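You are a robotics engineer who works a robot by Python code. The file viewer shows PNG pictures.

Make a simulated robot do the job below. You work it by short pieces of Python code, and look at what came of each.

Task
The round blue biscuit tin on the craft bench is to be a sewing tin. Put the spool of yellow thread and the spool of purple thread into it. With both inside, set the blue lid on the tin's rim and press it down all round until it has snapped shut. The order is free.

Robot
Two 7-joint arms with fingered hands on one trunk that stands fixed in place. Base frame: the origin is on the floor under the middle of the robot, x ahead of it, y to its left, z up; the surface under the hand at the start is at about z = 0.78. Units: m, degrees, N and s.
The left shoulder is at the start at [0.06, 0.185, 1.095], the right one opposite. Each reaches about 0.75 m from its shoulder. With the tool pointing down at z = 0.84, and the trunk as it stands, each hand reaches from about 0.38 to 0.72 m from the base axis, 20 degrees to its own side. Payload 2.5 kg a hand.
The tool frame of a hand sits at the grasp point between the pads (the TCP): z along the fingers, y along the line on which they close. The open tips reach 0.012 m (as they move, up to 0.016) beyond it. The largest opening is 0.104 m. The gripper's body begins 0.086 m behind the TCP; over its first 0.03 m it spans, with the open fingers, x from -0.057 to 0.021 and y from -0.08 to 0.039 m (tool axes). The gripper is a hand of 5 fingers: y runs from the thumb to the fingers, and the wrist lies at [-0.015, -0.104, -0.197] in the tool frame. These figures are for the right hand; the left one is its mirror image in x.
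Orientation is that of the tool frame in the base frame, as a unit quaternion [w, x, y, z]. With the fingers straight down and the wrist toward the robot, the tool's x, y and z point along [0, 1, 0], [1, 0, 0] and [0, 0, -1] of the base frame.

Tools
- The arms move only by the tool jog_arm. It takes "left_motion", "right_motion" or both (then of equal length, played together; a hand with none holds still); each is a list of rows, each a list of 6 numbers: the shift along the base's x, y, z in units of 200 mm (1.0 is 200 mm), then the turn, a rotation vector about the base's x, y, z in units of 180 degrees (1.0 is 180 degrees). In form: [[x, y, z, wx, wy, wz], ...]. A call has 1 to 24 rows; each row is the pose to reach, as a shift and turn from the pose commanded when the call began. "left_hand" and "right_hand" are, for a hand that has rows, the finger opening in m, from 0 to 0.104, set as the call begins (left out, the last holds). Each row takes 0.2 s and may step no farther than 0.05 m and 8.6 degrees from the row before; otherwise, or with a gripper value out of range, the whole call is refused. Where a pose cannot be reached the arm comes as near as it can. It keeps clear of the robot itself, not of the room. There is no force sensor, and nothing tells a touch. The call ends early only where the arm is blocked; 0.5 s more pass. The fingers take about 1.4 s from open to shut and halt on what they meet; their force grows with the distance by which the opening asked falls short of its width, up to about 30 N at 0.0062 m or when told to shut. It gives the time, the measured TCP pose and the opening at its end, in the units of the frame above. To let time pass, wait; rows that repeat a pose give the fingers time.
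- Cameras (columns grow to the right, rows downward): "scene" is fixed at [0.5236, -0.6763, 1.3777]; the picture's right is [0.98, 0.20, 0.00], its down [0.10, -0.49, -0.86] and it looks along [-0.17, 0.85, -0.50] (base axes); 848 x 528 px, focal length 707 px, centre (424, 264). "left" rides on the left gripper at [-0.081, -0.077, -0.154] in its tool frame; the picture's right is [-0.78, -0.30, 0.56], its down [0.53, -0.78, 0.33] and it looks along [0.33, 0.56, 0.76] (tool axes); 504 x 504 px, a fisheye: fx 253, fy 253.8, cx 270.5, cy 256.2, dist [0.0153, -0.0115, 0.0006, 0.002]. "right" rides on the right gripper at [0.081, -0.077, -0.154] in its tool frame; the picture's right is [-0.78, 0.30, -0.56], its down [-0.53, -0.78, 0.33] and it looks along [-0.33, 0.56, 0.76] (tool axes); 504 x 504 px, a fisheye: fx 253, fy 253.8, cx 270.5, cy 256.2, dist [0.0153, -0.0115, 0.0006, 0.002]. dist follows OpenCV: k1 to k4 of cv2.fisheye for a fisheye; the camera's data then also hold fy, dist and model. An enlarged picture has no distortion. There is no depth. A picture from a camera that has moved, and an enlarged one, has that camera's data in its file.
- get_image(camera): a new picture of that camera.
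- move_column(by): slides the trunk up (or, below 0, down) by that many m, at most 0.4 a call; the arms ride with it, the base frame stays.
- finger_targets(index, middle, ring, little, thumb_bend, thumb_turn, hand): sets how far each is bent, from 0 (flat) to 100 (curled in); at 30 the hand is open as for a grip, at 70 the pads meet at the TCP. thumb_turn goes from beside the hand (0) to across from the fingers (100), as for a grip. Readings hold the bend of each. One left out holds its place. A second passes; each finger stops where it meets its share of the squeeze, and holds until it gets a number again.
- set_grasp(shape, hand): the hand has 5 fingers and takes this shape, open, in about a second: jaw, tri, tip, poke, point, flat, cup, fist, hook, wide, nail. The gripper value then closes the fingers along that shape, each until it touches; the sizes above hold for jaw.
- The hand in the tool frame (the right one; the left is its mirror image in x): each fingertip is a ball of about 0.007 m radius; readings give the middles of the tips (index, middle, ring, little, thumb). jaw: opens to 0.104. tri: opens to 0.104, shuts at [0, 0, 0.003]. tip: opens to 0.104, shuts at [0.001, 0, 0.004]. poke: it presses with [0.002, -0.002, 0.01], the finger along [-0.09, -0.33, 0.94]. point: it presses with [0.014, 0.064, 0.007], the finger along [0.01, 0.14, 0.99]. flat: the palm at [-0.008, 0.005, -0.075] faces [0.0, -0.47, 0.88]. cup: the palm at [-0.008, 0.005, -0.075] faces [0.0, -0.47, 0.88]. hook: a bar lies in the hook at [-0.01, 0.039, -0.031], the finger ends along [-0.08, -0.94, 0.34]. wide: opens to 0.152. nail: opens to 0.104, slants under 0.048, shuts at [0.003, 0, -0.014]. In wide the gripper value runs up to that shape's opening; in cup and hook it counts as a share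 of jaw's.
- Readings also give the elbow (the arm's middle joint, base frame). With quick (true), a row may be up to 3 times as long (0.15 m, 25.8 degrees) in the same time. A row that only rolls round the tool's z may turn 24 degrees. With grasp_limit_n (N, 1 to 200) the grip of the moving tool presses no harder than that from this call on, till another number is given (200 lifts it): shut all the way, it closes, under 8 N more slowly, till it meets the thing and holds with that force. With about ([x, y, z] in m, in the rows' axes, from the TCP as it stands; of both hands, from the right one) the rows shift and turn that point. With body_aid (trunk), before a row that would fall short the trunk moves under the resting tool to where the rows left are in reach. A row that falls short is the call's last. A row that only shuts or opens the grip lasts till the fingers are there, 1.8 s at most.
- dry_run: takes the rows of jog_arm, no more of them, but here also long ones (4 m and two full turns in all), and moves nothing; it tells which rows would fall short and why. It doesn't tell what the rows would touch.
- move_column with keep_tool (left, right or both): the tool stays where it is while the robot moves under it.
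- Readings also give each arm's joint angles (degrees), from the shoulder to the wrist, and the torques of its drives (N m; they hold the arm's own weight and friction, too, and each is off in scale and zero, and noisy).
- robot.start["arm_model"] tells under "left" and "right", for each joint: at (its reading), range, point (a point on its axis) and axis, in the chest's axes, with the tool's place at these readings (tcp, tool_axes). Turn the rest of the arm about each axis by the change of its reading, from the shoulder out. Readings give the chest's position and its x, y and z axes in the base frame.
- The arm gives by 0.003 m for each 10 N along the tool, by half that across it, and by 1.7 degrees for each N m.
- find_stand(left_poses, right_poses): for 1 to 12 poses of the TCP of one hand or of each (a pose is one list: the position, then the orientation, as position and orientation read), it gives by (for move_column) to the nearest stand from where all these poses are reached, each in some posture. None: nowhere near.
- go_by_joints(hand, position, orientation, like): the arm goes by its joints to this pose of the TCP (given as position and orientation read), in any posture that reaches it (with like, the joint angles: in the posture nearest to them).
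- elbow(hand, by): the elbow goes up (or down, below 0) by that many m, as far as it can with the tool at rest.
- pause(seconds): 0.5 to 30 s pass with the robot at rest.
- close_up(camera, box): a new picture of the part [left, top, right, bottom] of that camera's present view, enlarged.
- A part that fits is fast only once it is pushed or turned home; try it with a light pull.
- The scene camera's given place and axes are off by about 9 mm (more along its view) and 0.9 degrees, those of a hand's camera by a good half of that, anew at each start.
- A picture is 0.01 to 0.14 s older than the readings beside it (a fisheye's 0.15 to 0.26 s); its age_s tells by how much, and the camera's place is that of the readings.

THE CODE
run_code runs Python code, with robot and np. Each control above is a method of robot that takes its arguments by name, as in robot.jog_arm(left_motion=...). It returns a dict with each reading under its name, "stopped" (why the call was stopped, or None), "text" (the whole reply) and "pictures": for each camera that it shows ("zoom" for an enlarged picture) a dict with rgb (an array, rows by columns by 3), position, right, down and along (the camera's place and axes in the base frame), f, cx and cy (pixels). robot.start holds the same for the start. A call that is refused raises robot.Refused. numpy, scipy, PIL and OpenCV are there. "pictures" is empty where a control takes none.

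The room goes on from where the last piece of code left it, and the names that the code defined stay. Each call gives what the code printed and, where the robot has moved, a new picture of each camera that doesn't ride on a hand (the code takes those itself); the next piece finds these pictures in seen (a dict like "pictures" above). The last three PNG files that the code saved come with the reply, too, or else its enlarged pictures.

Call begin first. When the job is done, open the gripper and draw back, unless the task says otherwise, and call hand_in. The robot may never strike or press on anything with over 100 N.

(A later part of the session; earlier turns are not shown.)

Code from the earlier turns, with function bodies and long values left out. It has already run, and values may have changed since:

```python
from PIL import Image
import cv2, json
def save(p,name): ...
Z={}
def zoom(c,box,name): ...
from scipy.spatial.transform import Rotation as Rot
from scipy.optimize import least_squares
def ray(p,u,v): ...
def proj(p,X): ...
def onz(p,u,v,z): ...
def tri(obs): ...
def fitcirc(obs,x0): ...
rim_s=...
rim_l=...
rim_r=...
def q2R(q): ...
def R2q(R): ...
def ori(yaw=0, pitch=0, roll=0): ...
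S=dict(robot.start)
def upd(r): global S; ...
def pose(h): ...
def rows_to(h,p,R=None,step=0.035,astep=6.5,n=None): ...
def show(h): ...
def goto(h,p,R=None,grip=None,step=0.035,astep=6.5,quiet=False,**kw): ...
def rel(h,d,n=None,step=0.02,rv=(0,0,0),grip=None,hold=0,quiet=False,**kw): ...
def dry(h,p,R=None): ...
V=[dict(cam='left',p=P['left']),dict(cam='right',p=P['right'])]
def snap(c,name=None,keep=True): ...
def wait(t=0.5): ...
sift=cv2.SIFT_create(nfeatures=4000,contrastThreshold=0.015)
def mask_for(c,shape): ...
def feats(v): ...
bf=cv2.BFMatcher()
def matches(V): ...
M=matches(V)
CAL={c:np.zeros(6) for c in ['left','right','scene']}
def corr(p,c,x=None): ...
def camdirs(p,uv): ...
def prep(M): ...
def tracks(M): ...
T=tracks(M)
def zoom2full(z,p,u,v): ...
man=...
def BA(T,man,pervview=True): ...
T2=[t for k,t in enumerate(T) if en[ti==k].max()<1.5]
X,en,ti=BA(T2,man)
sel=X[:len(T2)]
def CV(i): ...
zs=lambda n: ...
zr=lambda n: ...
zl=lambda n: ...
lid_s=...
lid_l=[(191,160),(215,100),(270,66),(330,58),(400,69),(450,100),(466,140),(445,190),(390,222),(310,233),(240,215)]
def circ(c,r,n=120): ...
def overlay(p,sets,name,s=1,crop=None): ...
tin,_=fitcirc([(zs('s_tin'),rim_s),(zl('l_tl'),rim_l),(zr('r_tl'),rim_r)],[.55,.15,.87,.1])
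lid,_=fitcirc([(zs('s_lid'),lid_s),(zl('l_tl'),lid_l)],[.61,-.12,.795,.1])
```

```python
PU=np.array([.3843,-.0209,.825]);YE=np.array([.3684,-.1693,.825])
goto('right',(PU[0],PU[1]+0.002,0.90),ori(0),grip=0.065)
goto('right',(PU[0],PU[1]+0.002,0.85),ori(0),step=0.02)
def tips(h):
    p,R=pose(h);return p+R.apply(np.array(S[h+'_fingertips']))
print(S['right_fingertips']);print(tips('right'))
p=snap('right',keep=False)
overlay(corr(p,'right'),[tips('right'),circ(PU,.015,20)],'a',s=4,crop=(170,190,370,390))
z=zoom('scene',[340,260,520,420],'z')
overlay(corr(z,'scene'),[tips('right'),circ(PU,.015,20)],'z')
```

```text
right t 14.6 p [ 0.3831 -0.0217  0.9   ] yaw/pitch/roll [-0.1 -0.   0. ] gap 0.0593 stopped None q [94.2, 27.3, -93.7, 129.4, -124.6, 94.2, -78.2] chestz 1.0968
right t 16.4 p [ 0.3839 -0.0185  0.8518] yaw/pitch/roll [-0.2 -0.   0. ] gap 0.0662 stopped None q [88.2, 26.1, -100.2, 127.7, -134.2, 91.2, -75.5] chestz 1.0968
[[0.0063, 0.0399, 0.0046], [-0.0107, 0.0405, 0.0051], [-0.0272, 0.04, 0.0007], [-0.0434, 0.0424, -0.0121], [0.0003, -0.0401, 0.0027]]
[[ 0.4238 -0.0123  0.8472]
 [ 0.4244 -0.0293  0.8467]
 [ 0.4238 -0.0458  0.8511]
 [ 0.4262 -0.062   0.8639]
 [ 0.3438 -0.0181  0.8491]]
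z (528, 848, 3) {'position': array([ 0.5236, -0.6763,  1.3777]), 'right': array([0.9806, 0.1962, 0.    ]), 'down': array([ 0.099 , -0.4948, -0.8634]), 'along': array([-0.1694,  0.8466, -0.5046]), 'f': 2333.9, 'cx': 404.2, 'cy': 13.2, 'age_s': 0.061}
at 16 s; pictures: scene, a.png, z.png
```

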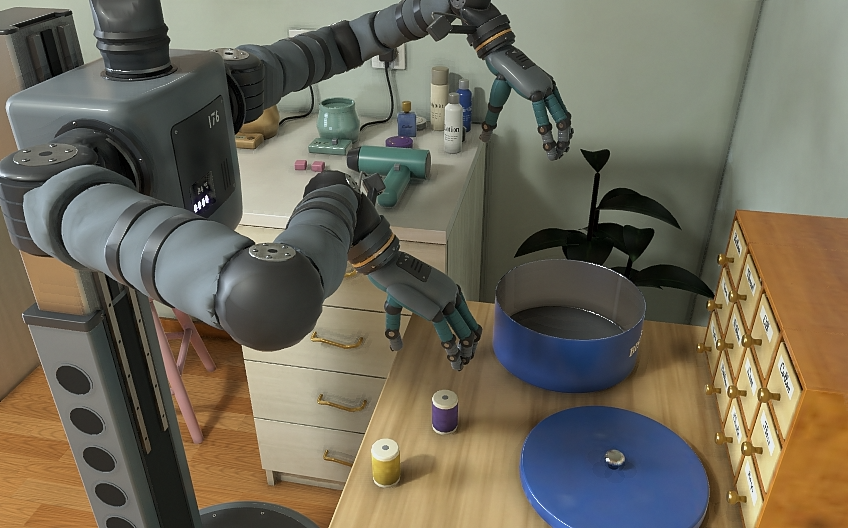

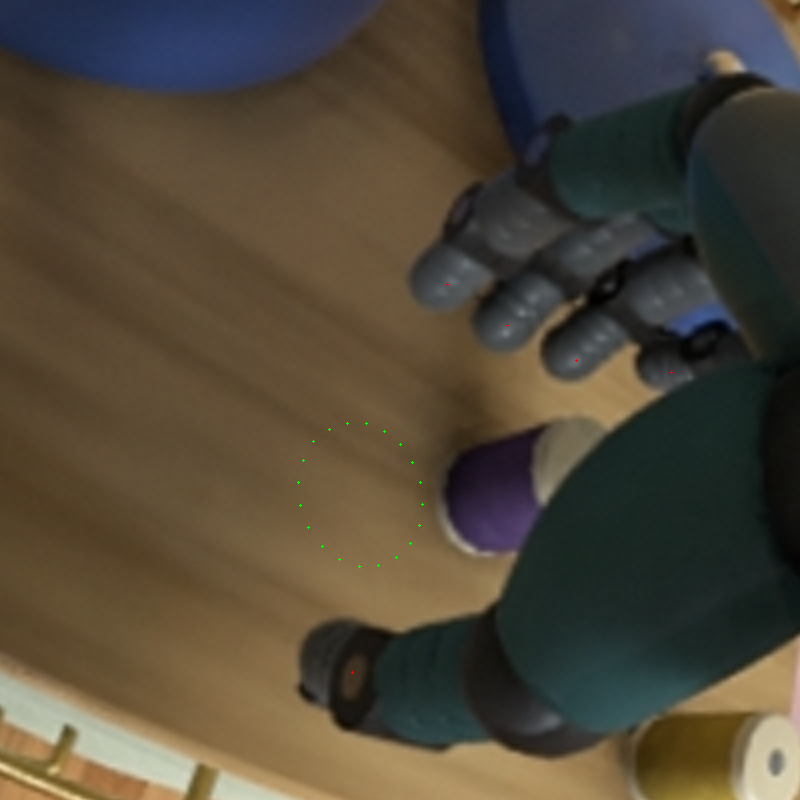

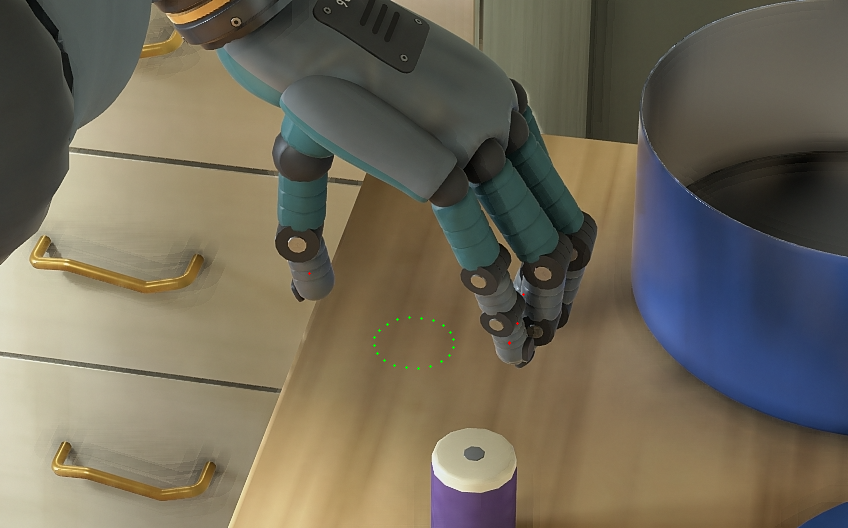

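```python
print(onz(corr(z,'scene'),474,453,0.825))
rel('right',(0,0,0.04)); wait(1.0)
z=zoom('scene',[340,350,520,500],'z')
overlay(corr(z,'scene'),[circ(PU,.015,20),circ(YE,.015,20)],'z')
p=snap('right',keep=False)
overlay(corr(p,'right'),[tips('right'),circ(PU,.015,20),circ(YE,.015,20),circ(tin,tin[3]),circ(lid,lid[3])],'a',s=2)
```

```text
[ 0.4172 -0.0771  0.825 ]
right t 17.1 p [ 0.3831 -0.021   0.8894] yaw/pitch/roll [-0.1 -0.   0. ] gap 0.0662 stopped None q [93.1, 27.1, -94.9, 129.1, -126.4, 93.5, -77.7] chestz 1.0968
z (528, 848, 3) {'position': array([ 0.5236, -0.6763,  1.3777]), 'right': array([0.9806, 0.1962, 0.    ]), 'down': array([ 0.099 , -0.4948, -0.8634]), 'along': array([-0.1694,  0.8466, -0.5046]), 'f': 2489.5, 'cx': 402.9, 'cy': -302.7, 'age_s': 0.083}
at 18 s; pictures: scene, z.png, a.png
```

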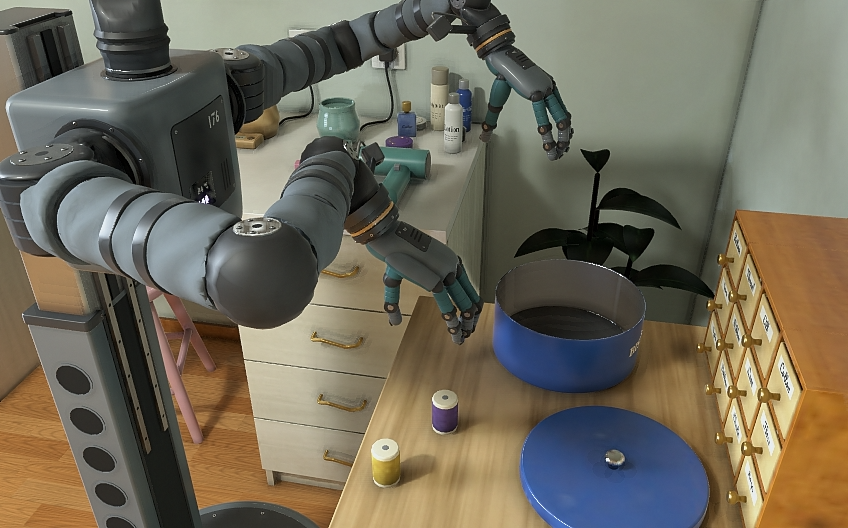

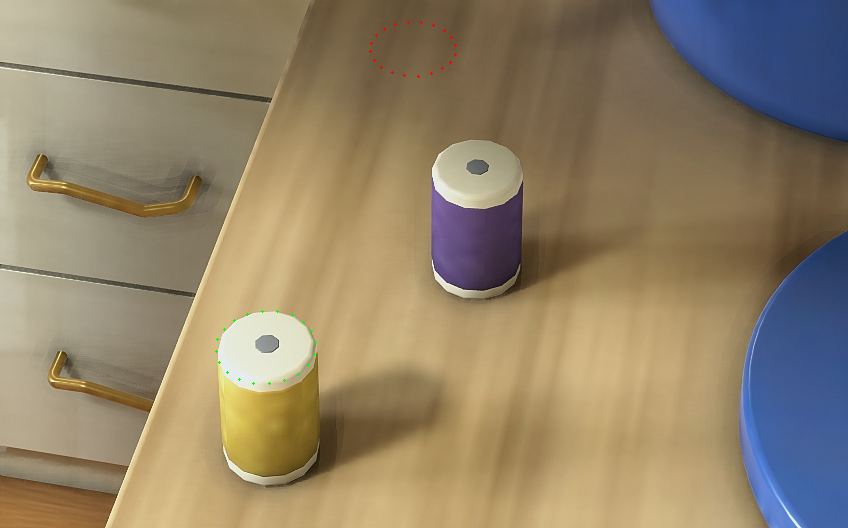

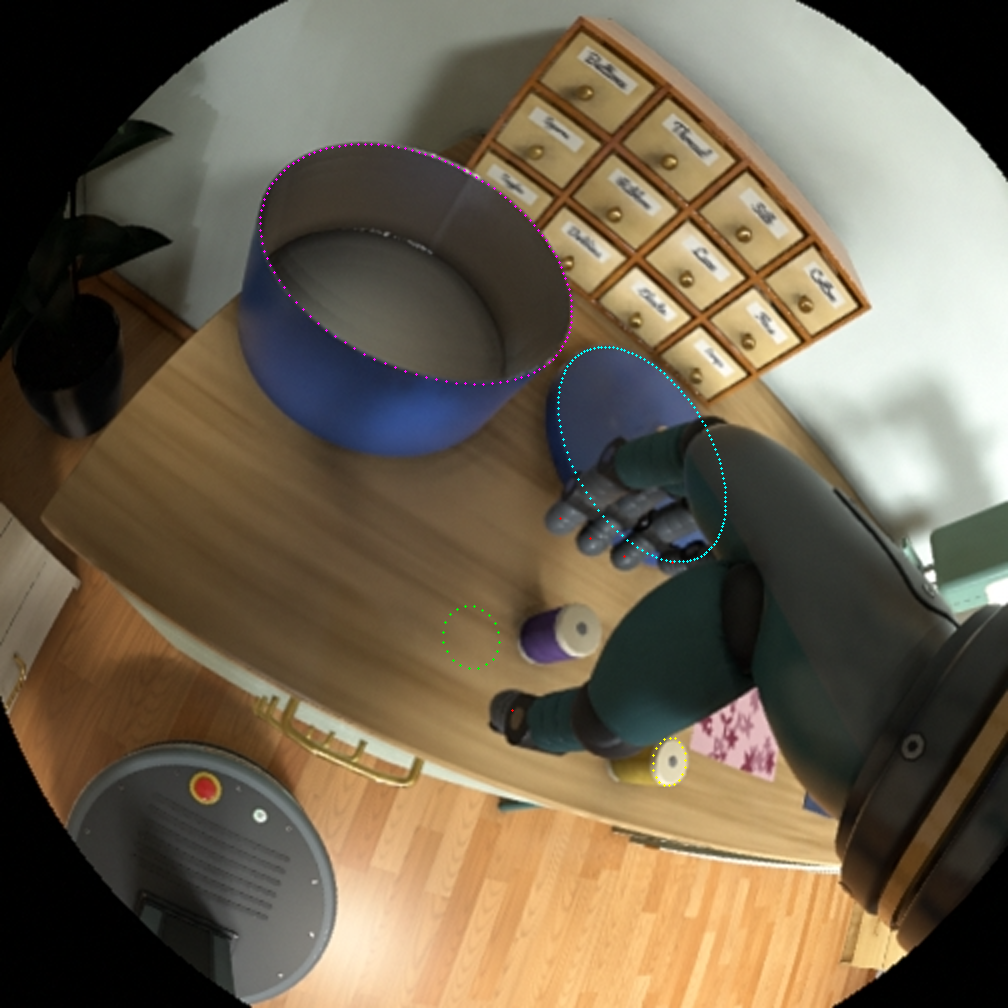

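```python
print(tri([(corr(z,'scene'),477.5,167),(corr(p,'right'),582.5/2-.25,628.5/2-.25)]))
PU=np.array([.4172,-.0771,.825])
goto('right',(PU[0],PU[1]+0.002,0.885),ori(0))
goto('right',(PU[0],PU[1]+0.002,0.845),ori(0),step=0.015)
def look(h,sets,box,crop=None):
    global p,z
    p=snap(h,keep=False)
    if crop is None: crop=(170,190,370,390) if h=='right' else (150,190,350,390)
    overlay(corr(p,h),[tips(h)]+sets,'a',s=800//(crop[2]-crop[0]),crop=crop)
    z=robot.close_up(camera='scene',box=box)['pictures']['zoom']
    overlay(corr(z,'scene'),[tips(h)]+sets,'z')
look('right',[circ(PU,.015,20)],[350,300,530,450])
```

```text
(array([ 0.4176, -0.079 ,  0.8265]), [np.float64(7.549270729208432e-05), np.float64(7.549270729203251e-05)])
right t 19.1 p [ 0.4167 -0.0765  0.8836] yaw/pitch/roll [-0.1 -0.   0. ] gap 0.0662 stopped None q [92.7, 40.4, -96.7, 128.0, -128.7, 84.3, -88.8] chestz 1.0968
right t 20.4 p [ 0.417  -0.073   0.8438] yaw/pitch/roll [ 0.5 -0.2 -0.2] gap 0.0662 stopped None q [87.5, 39.3, -100.5, 126.6, -136.4, 81.9, -86.6] chestz 1.0968
at 20 s; pictures: scene, a.png, z.png
```

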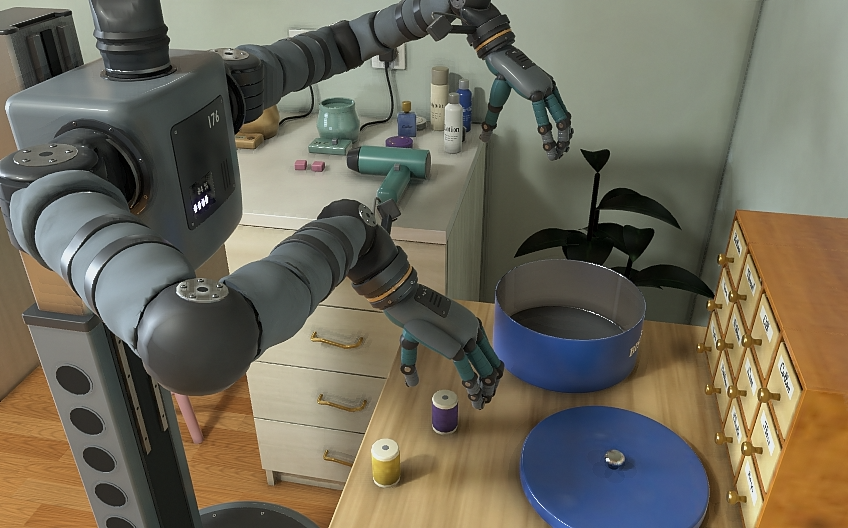

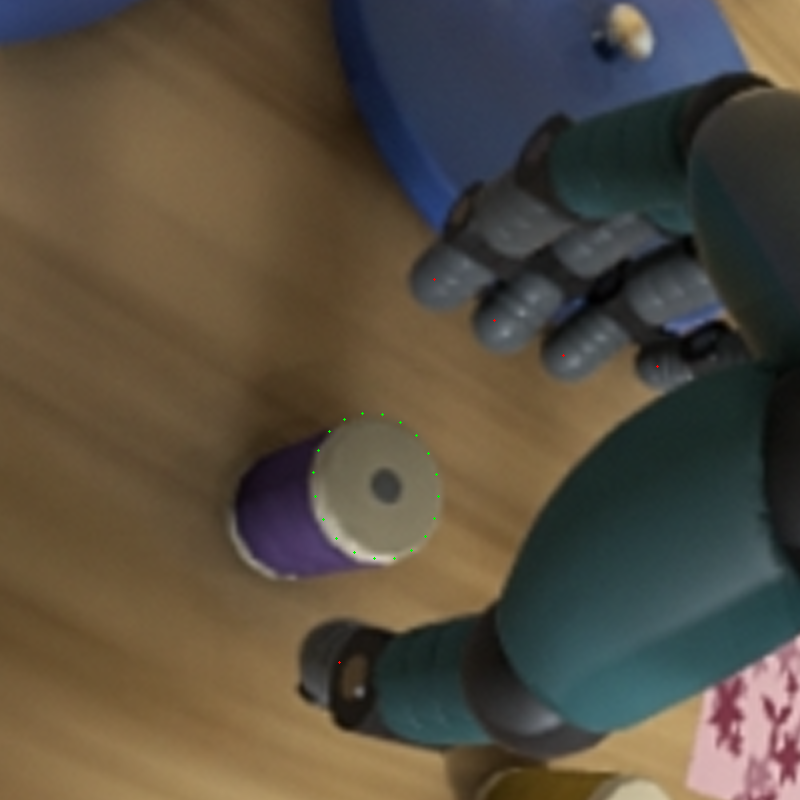

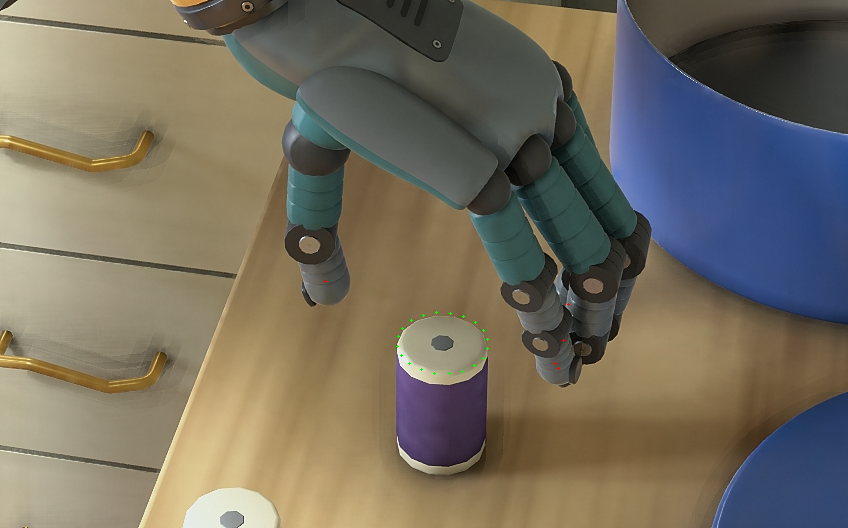

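```python
wait();show('right')
goto('right',(PU[0],PU[1]+0.0015,0.812),ori(0),step=0.012); wait(); show('right')
rel('right',(0,0,0),n=1,grip=0.0,grasp_limit_n=7); wait(0.6); show('right')
print(tips('right'))
rel('right',(0,0,0.03),step=0.01); wait()
print(tips('right'))
look('right',[circ(PU+[0,0,.03],.015,20)],[350,300,530,450])
```

```text
right t 20.9 p [ 0.4175 -0.0732  0.8451] yaw/pitch/roll [ 0.5 -0.2  0. ] gap 0.0662 stopped None q [87.6, 39.4, -100.5, 126.6, -136.3, 81.8, -86.8] chestz 1.0968
right t 21.9 p [ 0.416  -0.0761  0.8111] yaw/pitch/roll [-0.2 -0.1 -0.1] gap 0.0662 stopped None q [83.1, 39.0, -103.6, 124.6, -142.7, 79.6, -84.7] chestz 1.0971
right t 22.4 p [ 0.4159 -0.0758  0.8112] yaw/pitch/roll [-0.2 -0.1 -0.1] gap 0.0662 stopped None q [83.1, 39.0, -103.6, 124.6, -142.7, 79.6, -84.7] chestz 1.0971
right t 24.5 p [ 0.416  -0.0759  0.8113] yaw/pitch/roll [-0.2 -0.1 -0.1] gap 0.0218 stopped None q [83.1, 39.0, -103.6, 124.6, -142.7, 79.6, -84.7] chestz 1.0971
right t 25.1 p [ 0.4159 -0.0758  0.8112] yaw/pitch/roll [-0.2 -0.1 -0.1] gap 0.0207 stopped None q [83.1, 39.0, -103.6, 124.6, -142.7, 79.6, -84.7] chestz 1.0971
[[ 0.4325 -0.0706  0.8077]
 [ 0.4333 -0.0877  0.8077]
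 [ 0.4267 -0.1029  0.8115]
 [ 0.4274 -0.1182  0.8238]
 [ 0.395  -0.0754  0.8083]]
right t 26.0 p [ 0.4166 -0.0766  0.8417] yaw/pitch/roll [-0.2  0.4 -0.1] gap 0.0207 stopped None q [86.9, 39.9, -100.7, 127.2, -137.6, 82.1, -86.0] chestz 1.0971
[[ 0.4335 -0.0714  0.8381]
 [ 0.4343 -0.0885  0.8381]
 [ 0.4277 -0.1037  0.8419]
 [ 0.4283 -0.119   0.8542]
 [ 0.396  -0.0762  0.8385]]
at 27 s; pictures: scene, a.png, z.png
```

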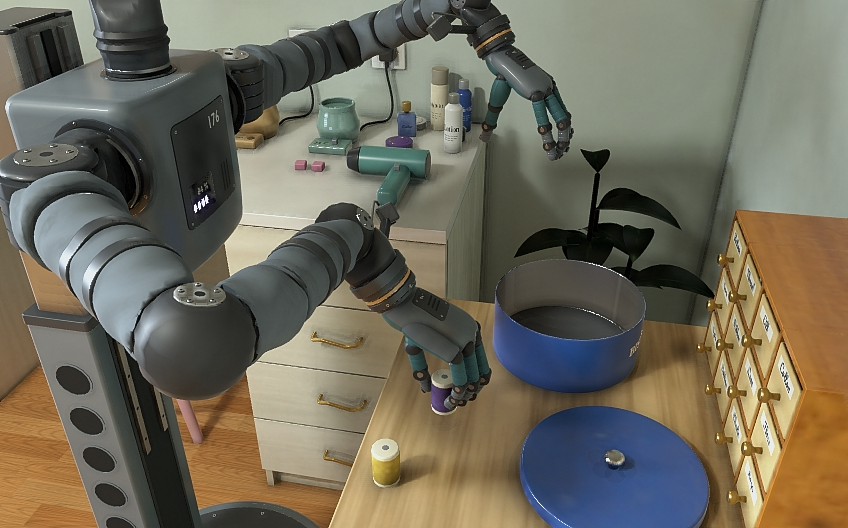

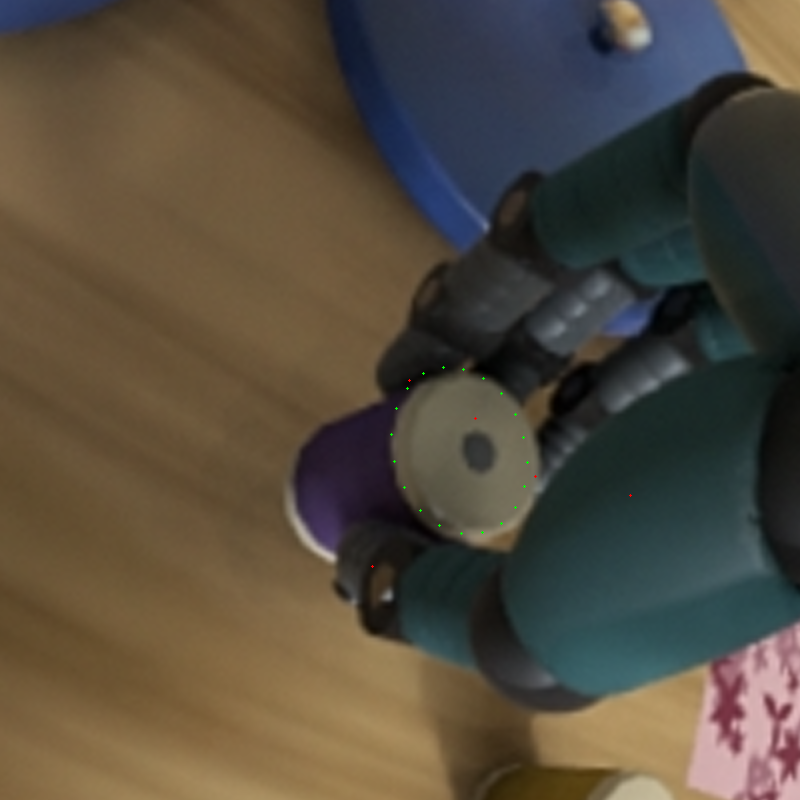

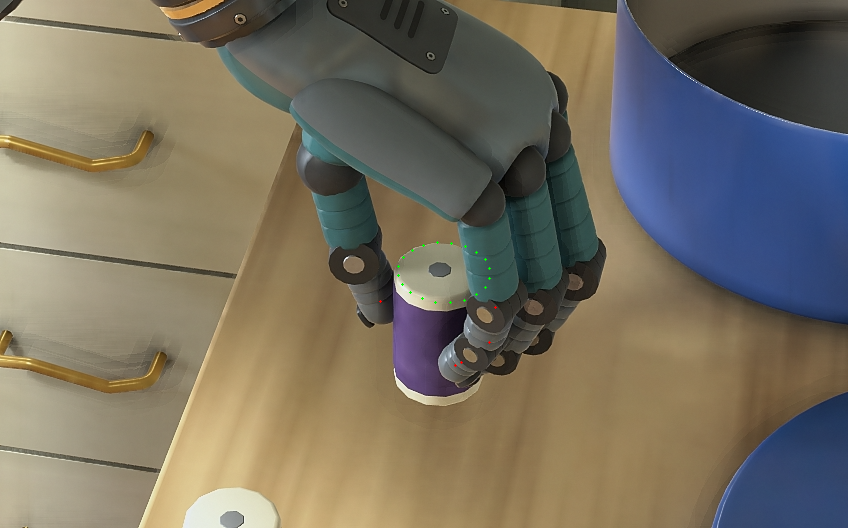

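```python
goto('left',(0.47,0.38,1.02),ori(-30))
goto('right',(PU[0],PU[1],0.94),ori(0),step=0.025)
goto('right',(tin[0],tin[1]+0.04,0.94),ori(0),step=0.025); wait()
p=snap('right',keep=False)
overlay(corr(p,'right'),[tips('right'),circ(tin,tin[3]),circ([tin[0],tin[1]+0.04,0.782],.015,20)],'a',s=2)
p=snap('left',keep=False)
overlay(corr(p,'left'),[tips('right'),circ(tin,tin[3]),circ([tin[0],tin[1]+0.04,0.782],.015,20)],'b',s=2)
```

```text
left t 27.6 p [0.4705 0.3784 1.0184] yaw/pitch/roll [-29.7  -0.1  -0.1] gap 0.1039 stopped None q [84.9, 72.9, -55.8, 79.3, 97.6, -84.3, -22.6] chestz 1.0971
right t 28.9 p [ 0.4164 -0.0774  0.9406] yaw/pitch/roll [-0.2 -0.1 -0.1] gap 0.0223 stopped None q [101.6, 40.8, -91.2, 127.5, -116.2, 87.9, -92.5] chestz 1.0918
right t 32.2 p [0.5516 0.1439 0.9399] yaw/pitch/roll [0.3 0.1 0.2] gap 0.0221 stopped None q [97.8, -15.1, -91.5, 48.8, -115.8, 76.0, -112.6] chestz 1.0925
at 33 s; pictures: scene, a.png, b.png
```

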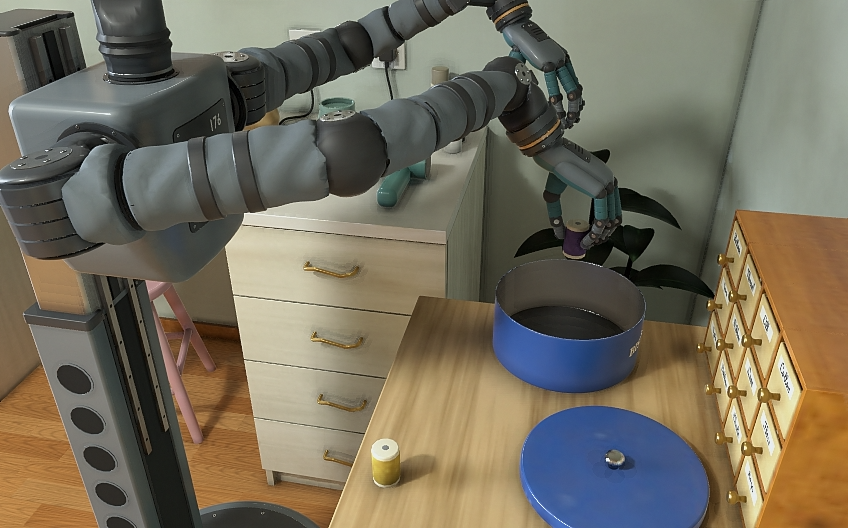

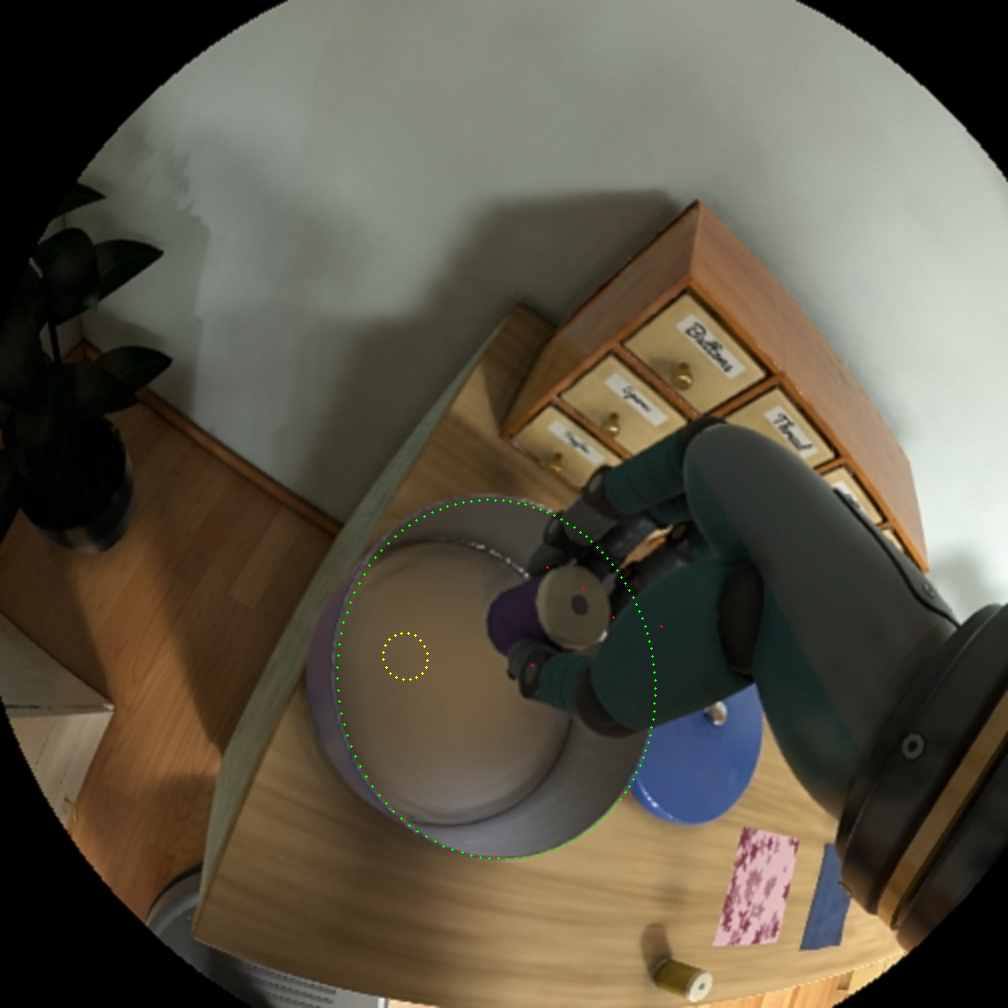

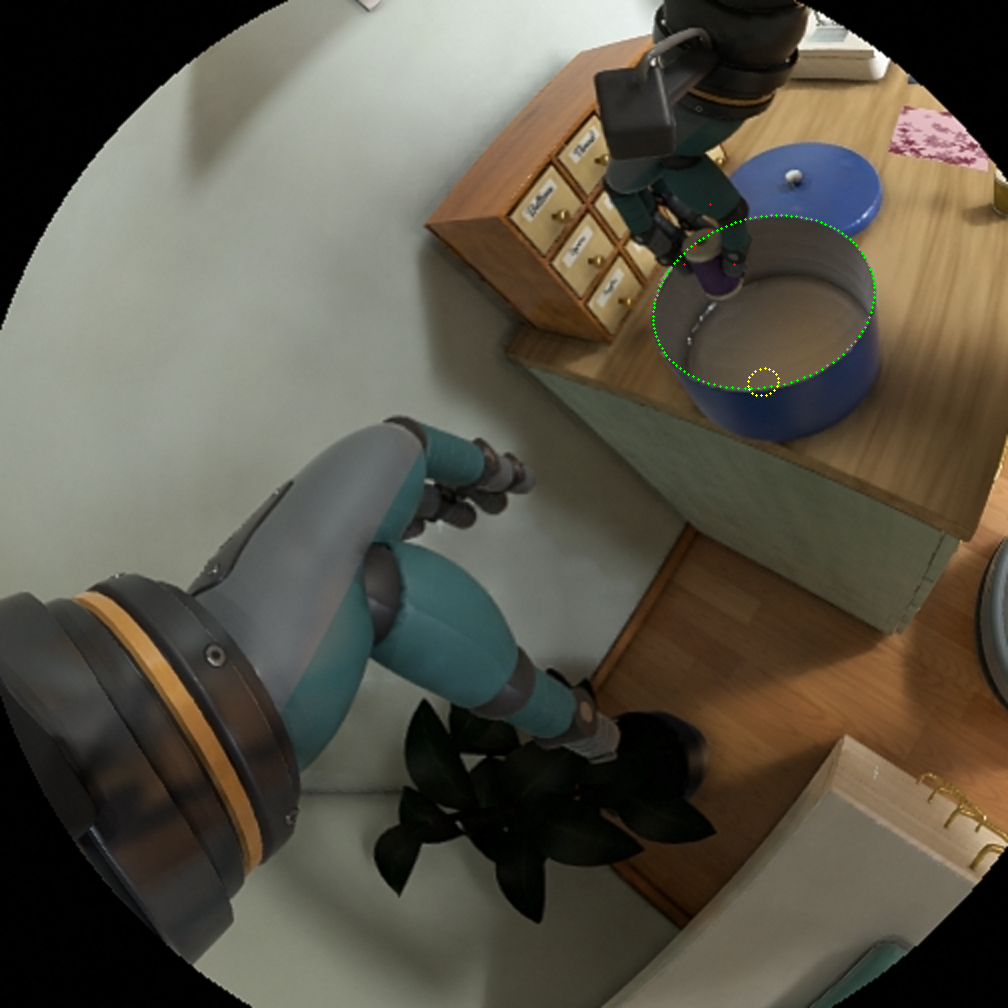

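```python
r=dry('right',(tin[0],tin[1]+0.04,0.812),ori(0))
if 'every row is in reach' in r['text']:
    goto('right',(tin[0],tin[1]+0.04,0.83),ori(0),step=0.018); wait(); show('right')
    goto('right',(tin[0],tin[1]+0.04,0.8135),ori(0),step=0.005); wait(); show('right')
    print(tips('right'))
    look('right',[circ([tin[0],tin[1]+0.038,0.782],.015,20),circ([tin[0],tin[1]+0.038,0.827],.015,20)],[470,220,670,400])
```

```text
every row is in reach
right fingertips at the last pose, as now bent (base frame): [[0.565, 0.153, 0.806], [0.566, 0.136, 0.806], [0.56, 0.12, 0.81], [0.561, 0.105, 0.822], [0.528, 0.147, 0.807]]
right t 34.5 p [0.5511 0.1483 0.8262] yaw/pitch/roll [-0.2 -0.2  0.2] gap 0.0221 stopped None q [81.9, -17.1, -95.6, 45.2, -128.7, 67.6, -107.2] chestz 1.0974
right t 35.0 p [0.551  0.1482 0.8264] yaw/pitch/roll [-0.2 -0.2  0.2] gap 0.0221 stopped None q [82.0, -17.1, -95.6, 45.3, -128.7, 67.6, -107.2] chestz 1.0974
right t 35.8 p [0.5497 0.1449 0.8158] yaw/pitch/roll [-0.2 -0.2  0.2] gap 0.0221 stopped None q [80.7, -16.7, -96.6, 45.5, -129.6, 66.5, -106.3] chestz 1.0974
right t 36.3 p [0.5496 0.1449 0.816 ] yaw/pitch/roll [ 0.  -0.  -0.3] gap 0.0212 stopped None q [80.7, -17.2, -96.8, 44.8, -129.5, 66.8, -106.7] chestz 1.0974
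[[0.5661 0.1512 0.8125]
 [0.5668 0.1349 0.8119]
 [0.5605 0.1178 0.8165]
 [0.5612 0.1026 0.8288]
 [0.528  0.1447 0.8132]]
at 36 s; pictures: scene, a.png, z.png
```

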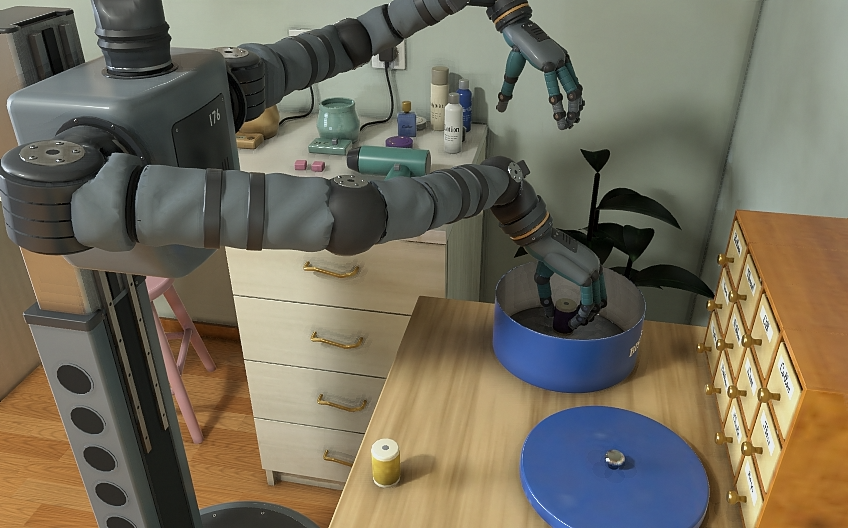

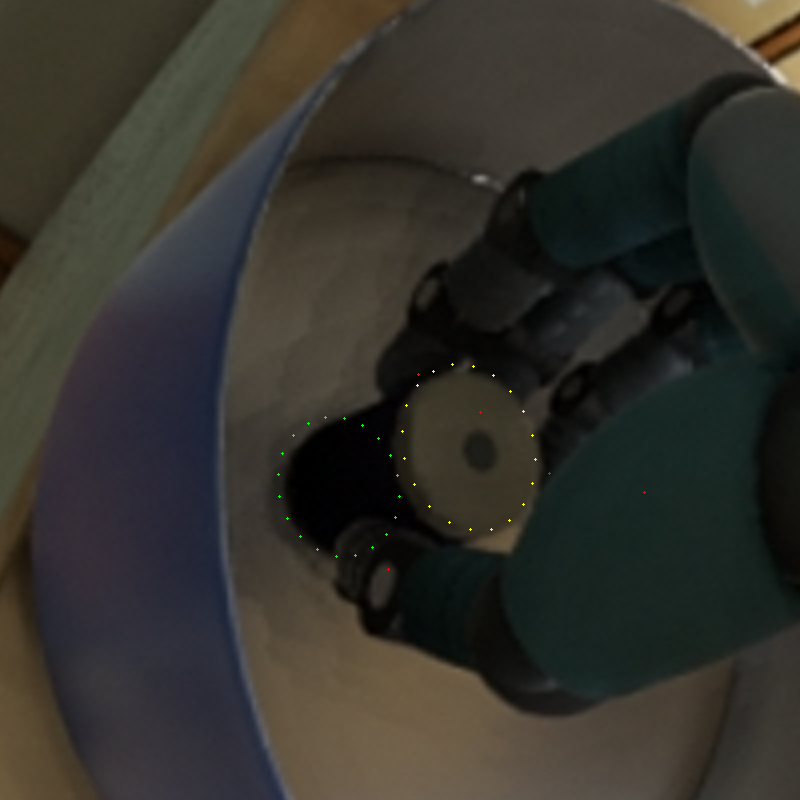

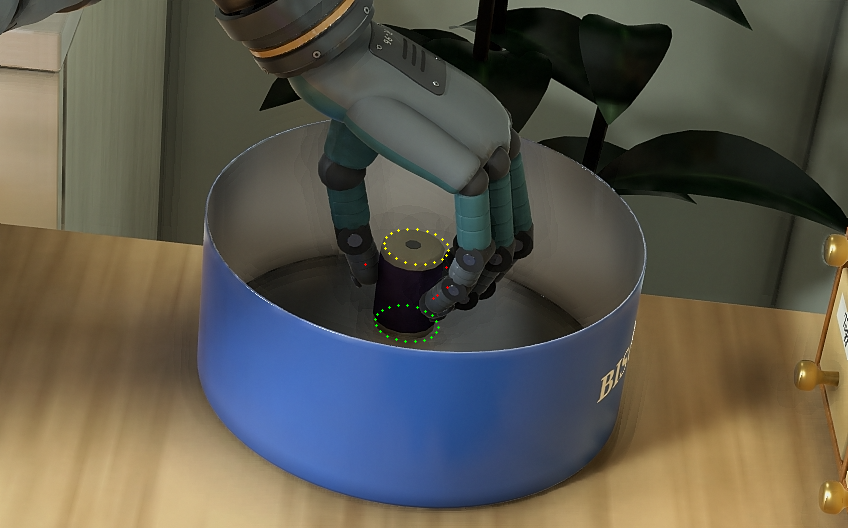

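```python
rel('right',(0,0,-0.0035),n=2); wait(); show('right')
rel('right',(0,0,0),n=1,grip=0.052); wait(); show('right')
rel('right',(0,0,0.12),step=0.02); wait()
look('right',[circ([tin[0],tin[1]+0.038,0.782],.015,20),circ([tin[0],tin[1]+0.038,0.827],.015,20)],[470,220,670,400],crop=(130,220,330,420))
```

```text
right t 37.0 p [0.5498 0.146  0.8137] yaw/pitch/roll [-0.2  0.2 -0.4] gap 0.0215 stopped None q [80.6, -17.3, -96.9, 44.8, -129.7, 66.6, -106.4] chestz 1.0998
right t 37.5 p [0.5498 0.146  0.8137] yaw/pitch/roll [-0.2  0.2 -0.3] gap 0.0215 stopped None q [80.6, -17.3, -96.9, 44.7, -129.7, 66.6, -106.5] chestz 1.0997
right t 39.0 p [0.5487 0.1448 0.8111] yaw/pitch/roll [-0.2  0.  -0.5] gap 0.0507 stopped None q [80.4, -17.2, -97.0, 44.9, -129.7, 66.6, -106.4] chestz 1.0978
right t 39.5 p [0.5488 0.1448 0.8112] yaw/pitch/roll [-0.2  0.  -0.5] gap 0.0507 stopped None q [80.4, -17.2, -97.0, 44.9, -129.7, 66.6, -106.4] chestz 1.0978
right t 41.1 p [0.5475 0.1459 0.9316] yaw/pitch/roll [-0.1  0.  -0.5] gap 0.0504 stopped None q [94.6, -15.4, -89.1, 49.8, -120.7, 77.7, -111.6] chestz 1.0978
at 42 s; pictures: scene, a.png, z.png
```

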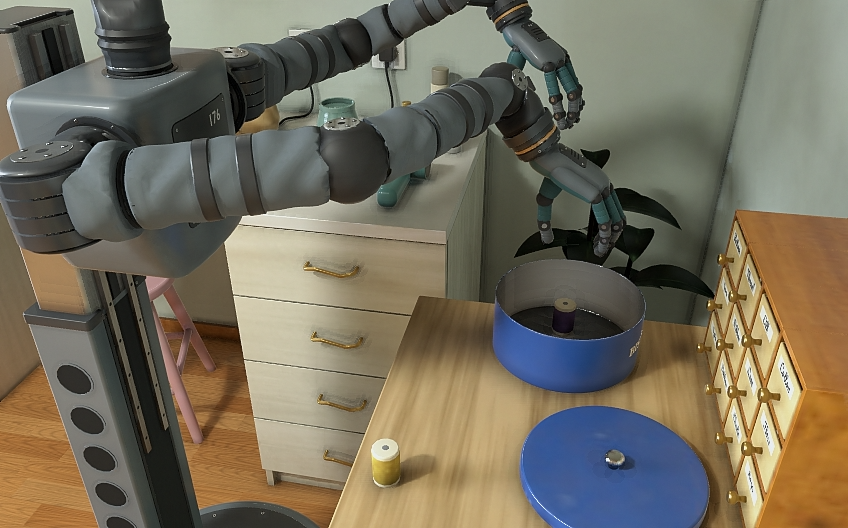

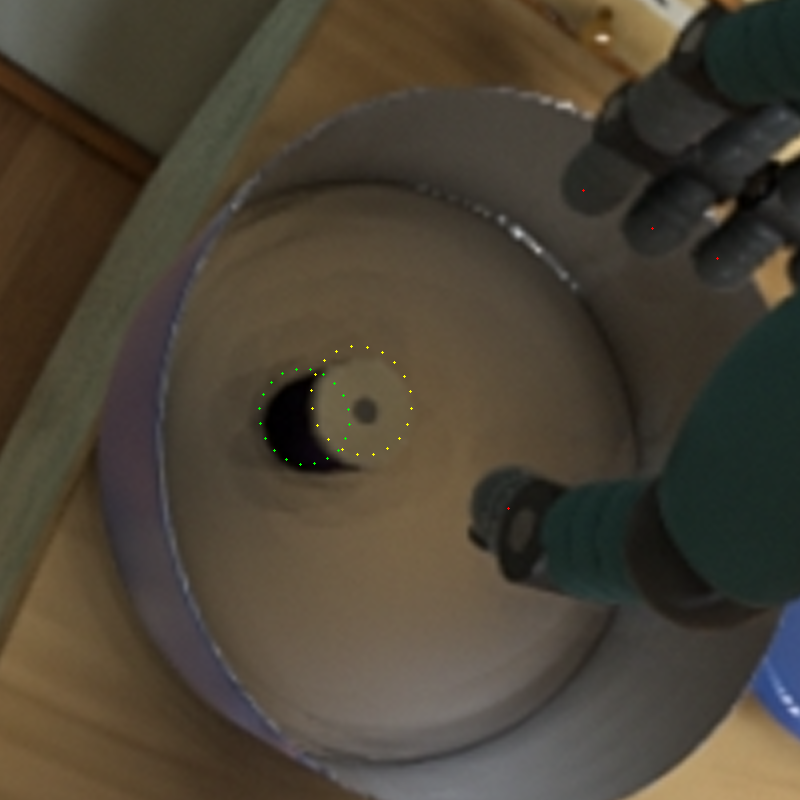

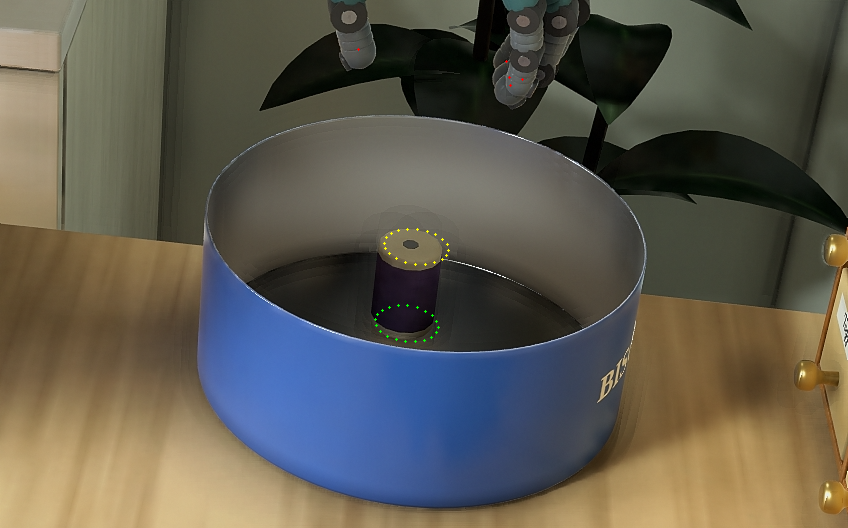

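```python
print(tri([(corr(z,'scene'),410.5,244),(corr(p,'right'),130+(365.5+.5)/4-.5,220+(410+.5)/4-.5)]))
goto('right',(0.40,-0.15,0.93),ori(0),grip=0.065)
r=dry('right',(YE[0],YE[1]+0.002,0.81),ori(0))
goto('right',(YE[0],YE[1]+0.002,0.85),ori(0),step=0.02); wait(); show('right')
look('right',[circ(YE,.015,20)],[300,350,480,500])
```

```text
(array([0.548 , 0.1426, 0.8288]), [np.float64(2.0283389580040254e-05), np.float64(2.028338958020277e-05)])
right t 44.2 p [ 0.4016 -0.151   0.9309] yaw/pitch/roll [0.4 0.1 0.1] gap 0.0642 stopped None q [96.0, 60.4, -88.5, 135.6, -119.1, 82.9, -103.5] chestz 1.0986
every row is in reach
right fingertips at the last pose, as now bent (base frame): [[0.407, -0.161, 0.805], [0.408, -0.178, 0.805], [0.408, -0.194, 0.809], [0.41, -0.21, 0.821], [0.328, -0.167, 0.807]]
right t 46.4 p [ 0.3675 -0.1667  0.8486] yaw/pitch/roll [-0.2 -0.1  0.6] gap 0.0642 stopped None q [82.1, 66.9, -97.0, 142.5, -140.1, 76.6, -96.7] chestz 1.0986
right t 46.9 p [ 0.3675 -0.1666  0.8487] yaw/pitch/roll [-0.2 -0.1  0.6] gap 0.0642 stopped None q [82.1, 66.9, -97.0, 142.5, -140.1, 76.6, -96.7] chestz 1.0986
at 47 s; pictures: scene, a.png, z.png
```

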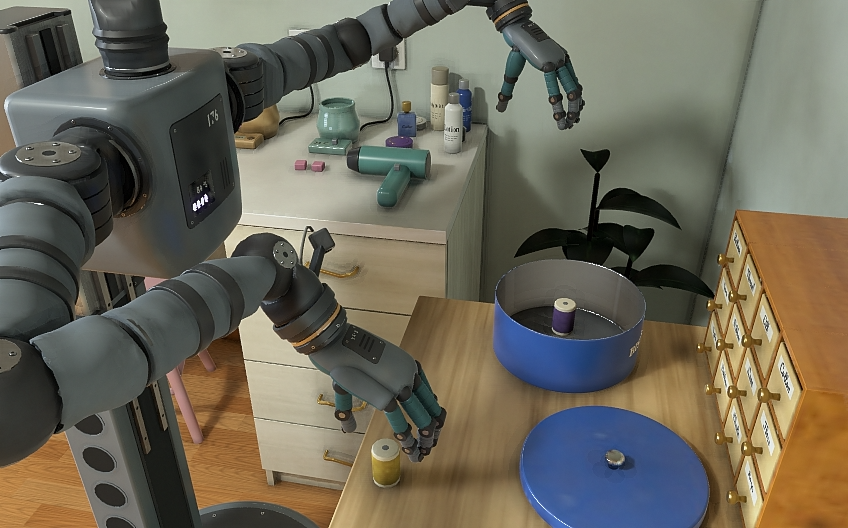

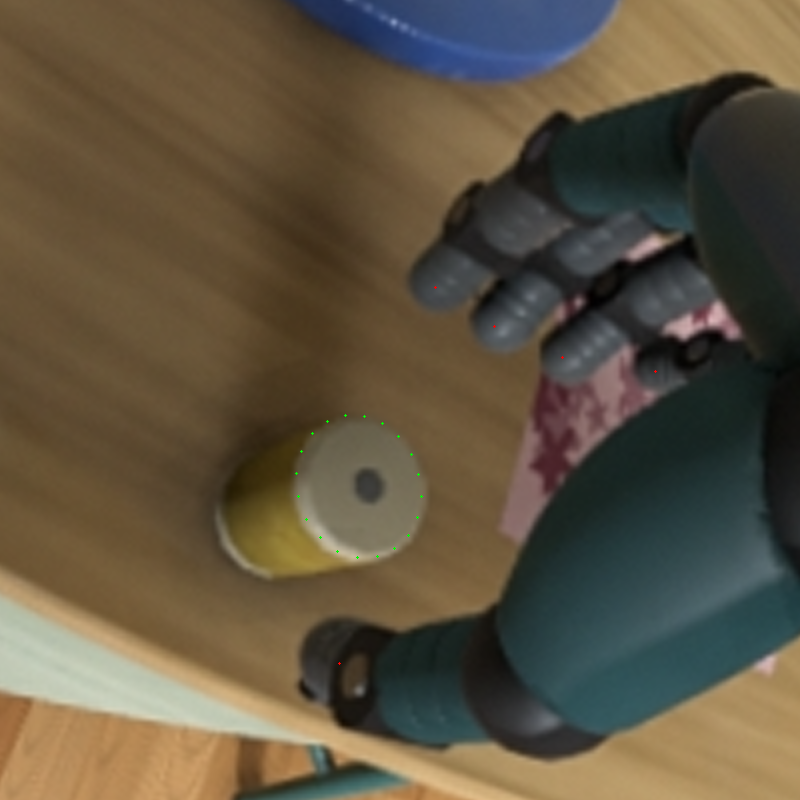

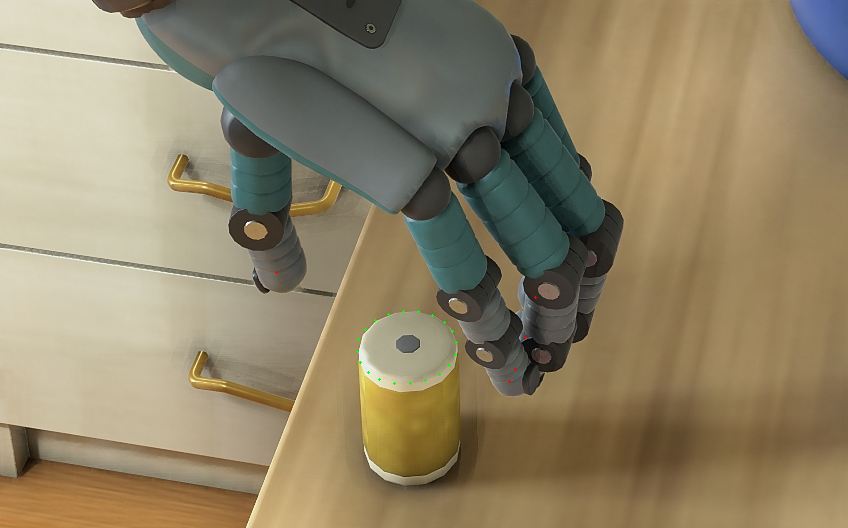

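```python
goto('right',(YE[0],YE[1]+0.0015,0.812),ori(0),step=0.012); wait(); show('right')
rel('right',(0,0,0),n=1,grip=0.0,grasp_limit_n=7); wait(0.6); show('right')
zg=pose('right')[0][2]
rel('right',(0,0,0.03),step=0.01); wait()
print(tips('right'))
look('right',[circ(YE+[0,0,.03],.015,20)],[300,350,480,500])
```

```text
right t 48.0 p [ 0.3697 -0.166   0.8118] yaw/pitch/roll [-0.2 -0.2 -0. ] gap 0.0642 stopped None q [75.9, 64.9, -100.4, 139.3, -149.4, 74.0, -94.2] chestz 1.0986
right t 48.5 p [ 0.3695 -0.1659  0.812 ] yaw/pitch/roll [-0.2 -0.2 -0. ] gap 0.0642 stopped None q [75.9, 64.9, -100.4, 139.3, -149.4, 74.0, -94.1] chestz 1.0986
right t 50.8 p [ 0.3696 -0.1659  0.8121] yaw/pitch/roll [-0.2 -0.2 -0. ] gap 0.0225 stopped None q [75.9, 65.0, -100.4, 139.3, -149.4, 74.0, -94.1] chestz 1.0986
right t 51.4 p [ 0.3695 -0.1659  0.812 ] yaw/pitch/roll [-0.2 -0.2 -0. ] gap 0.0231 stopped None q [75.9, 65.0, -100.4, 139.3, -149.4, 74.0, -94.1] chestz 1.0986
right t 52.6 p [ 0.3705 -0.1668  0.8427] yaw/pitch/roll [-0.2 -0.2 -0. ] gap 0.0219 stopped None q [86.2, 66.0, -101.0, 141.9, -139.7, 76.1, -95.8] chestz 1.0924
[[ 0.3863 -0.1618  0.839 ]
 [ 0.388  -0.1779  0.8384]
 [ 0.3808 -0.1946  0.8421]
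 [ 0.383  -0.2104  0.8555]
 [ 0.348  -0.1677  0.8402]]
at 53 s; pictures: scene, a.png, z.png
```

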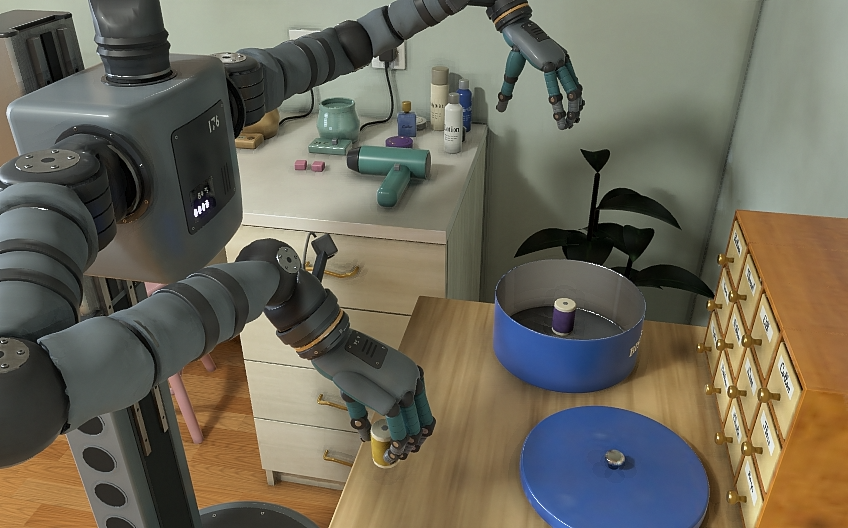

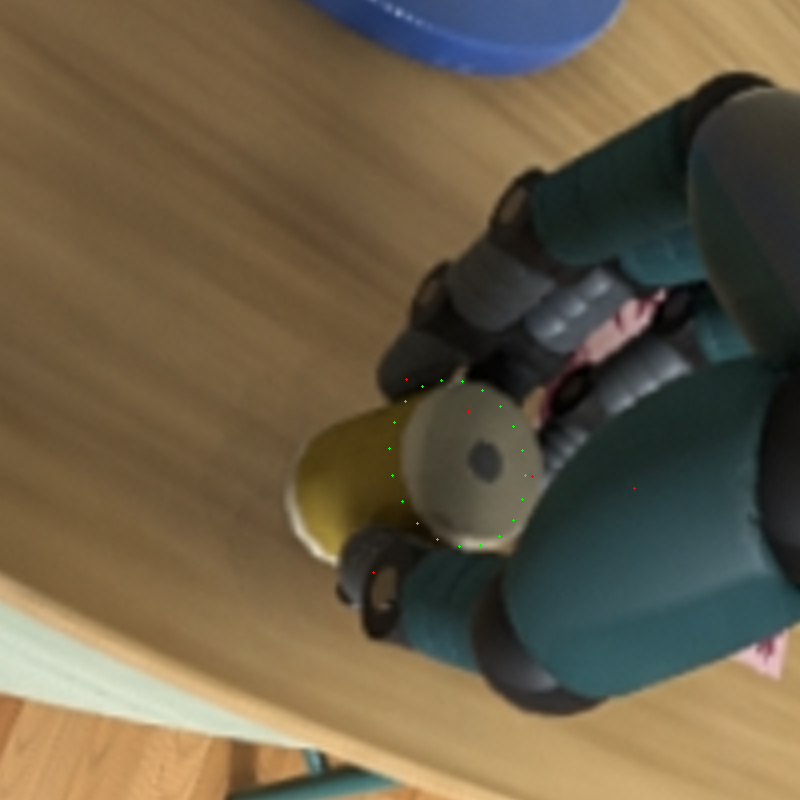

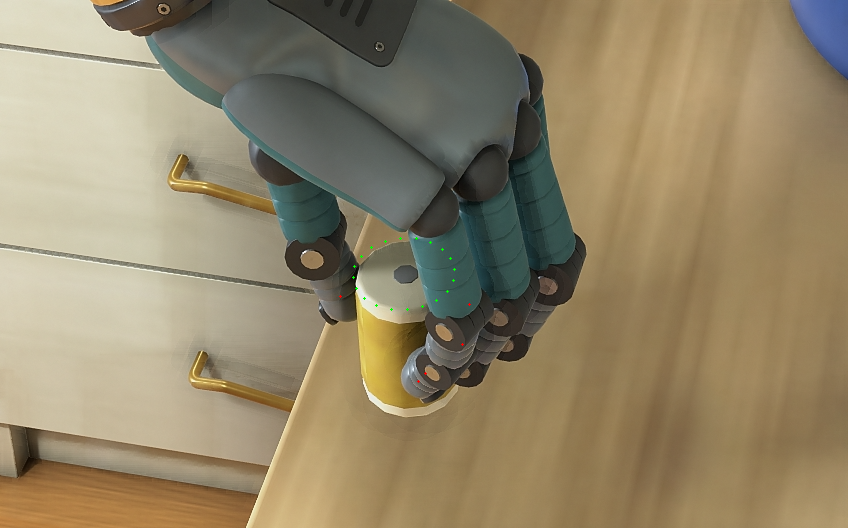

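```python
goto('right',(0.385,YE[1],0.94),ori(0),step=0.025)
goto('right',(tin[0],0.097,0.94),ori(0),step=0.025); wait()
p=snap('right',keep=False)
overlay(corr(p,'right'),[tips('right'),circ(tin,tin[3]),circ([0.548,0.1426,0.829],.015,20)],'b',s=2)
```

```text
right t 54.4 p [ 0.3854 -0.1697  0.94  ] yaw/pitch/roll [-0.2 -0.2 -0. ] gap 0.0206 stopped None q [100.5, 65.8, -88.3, 138.7, -114.3, 83.5, -105.7] chestz 1.0921
right t 57.5 p [0.5474 0.0958 0.9379] yaw/pitch/roll [ 0.2  0.3 -0.5] gap 0.0206 stopped None q [97.7, -2.9, -91.2, 65.6, -117.8, 78.5, -108.7] chestz 1.0902
at 58 s; pictures: scene, b.png
```

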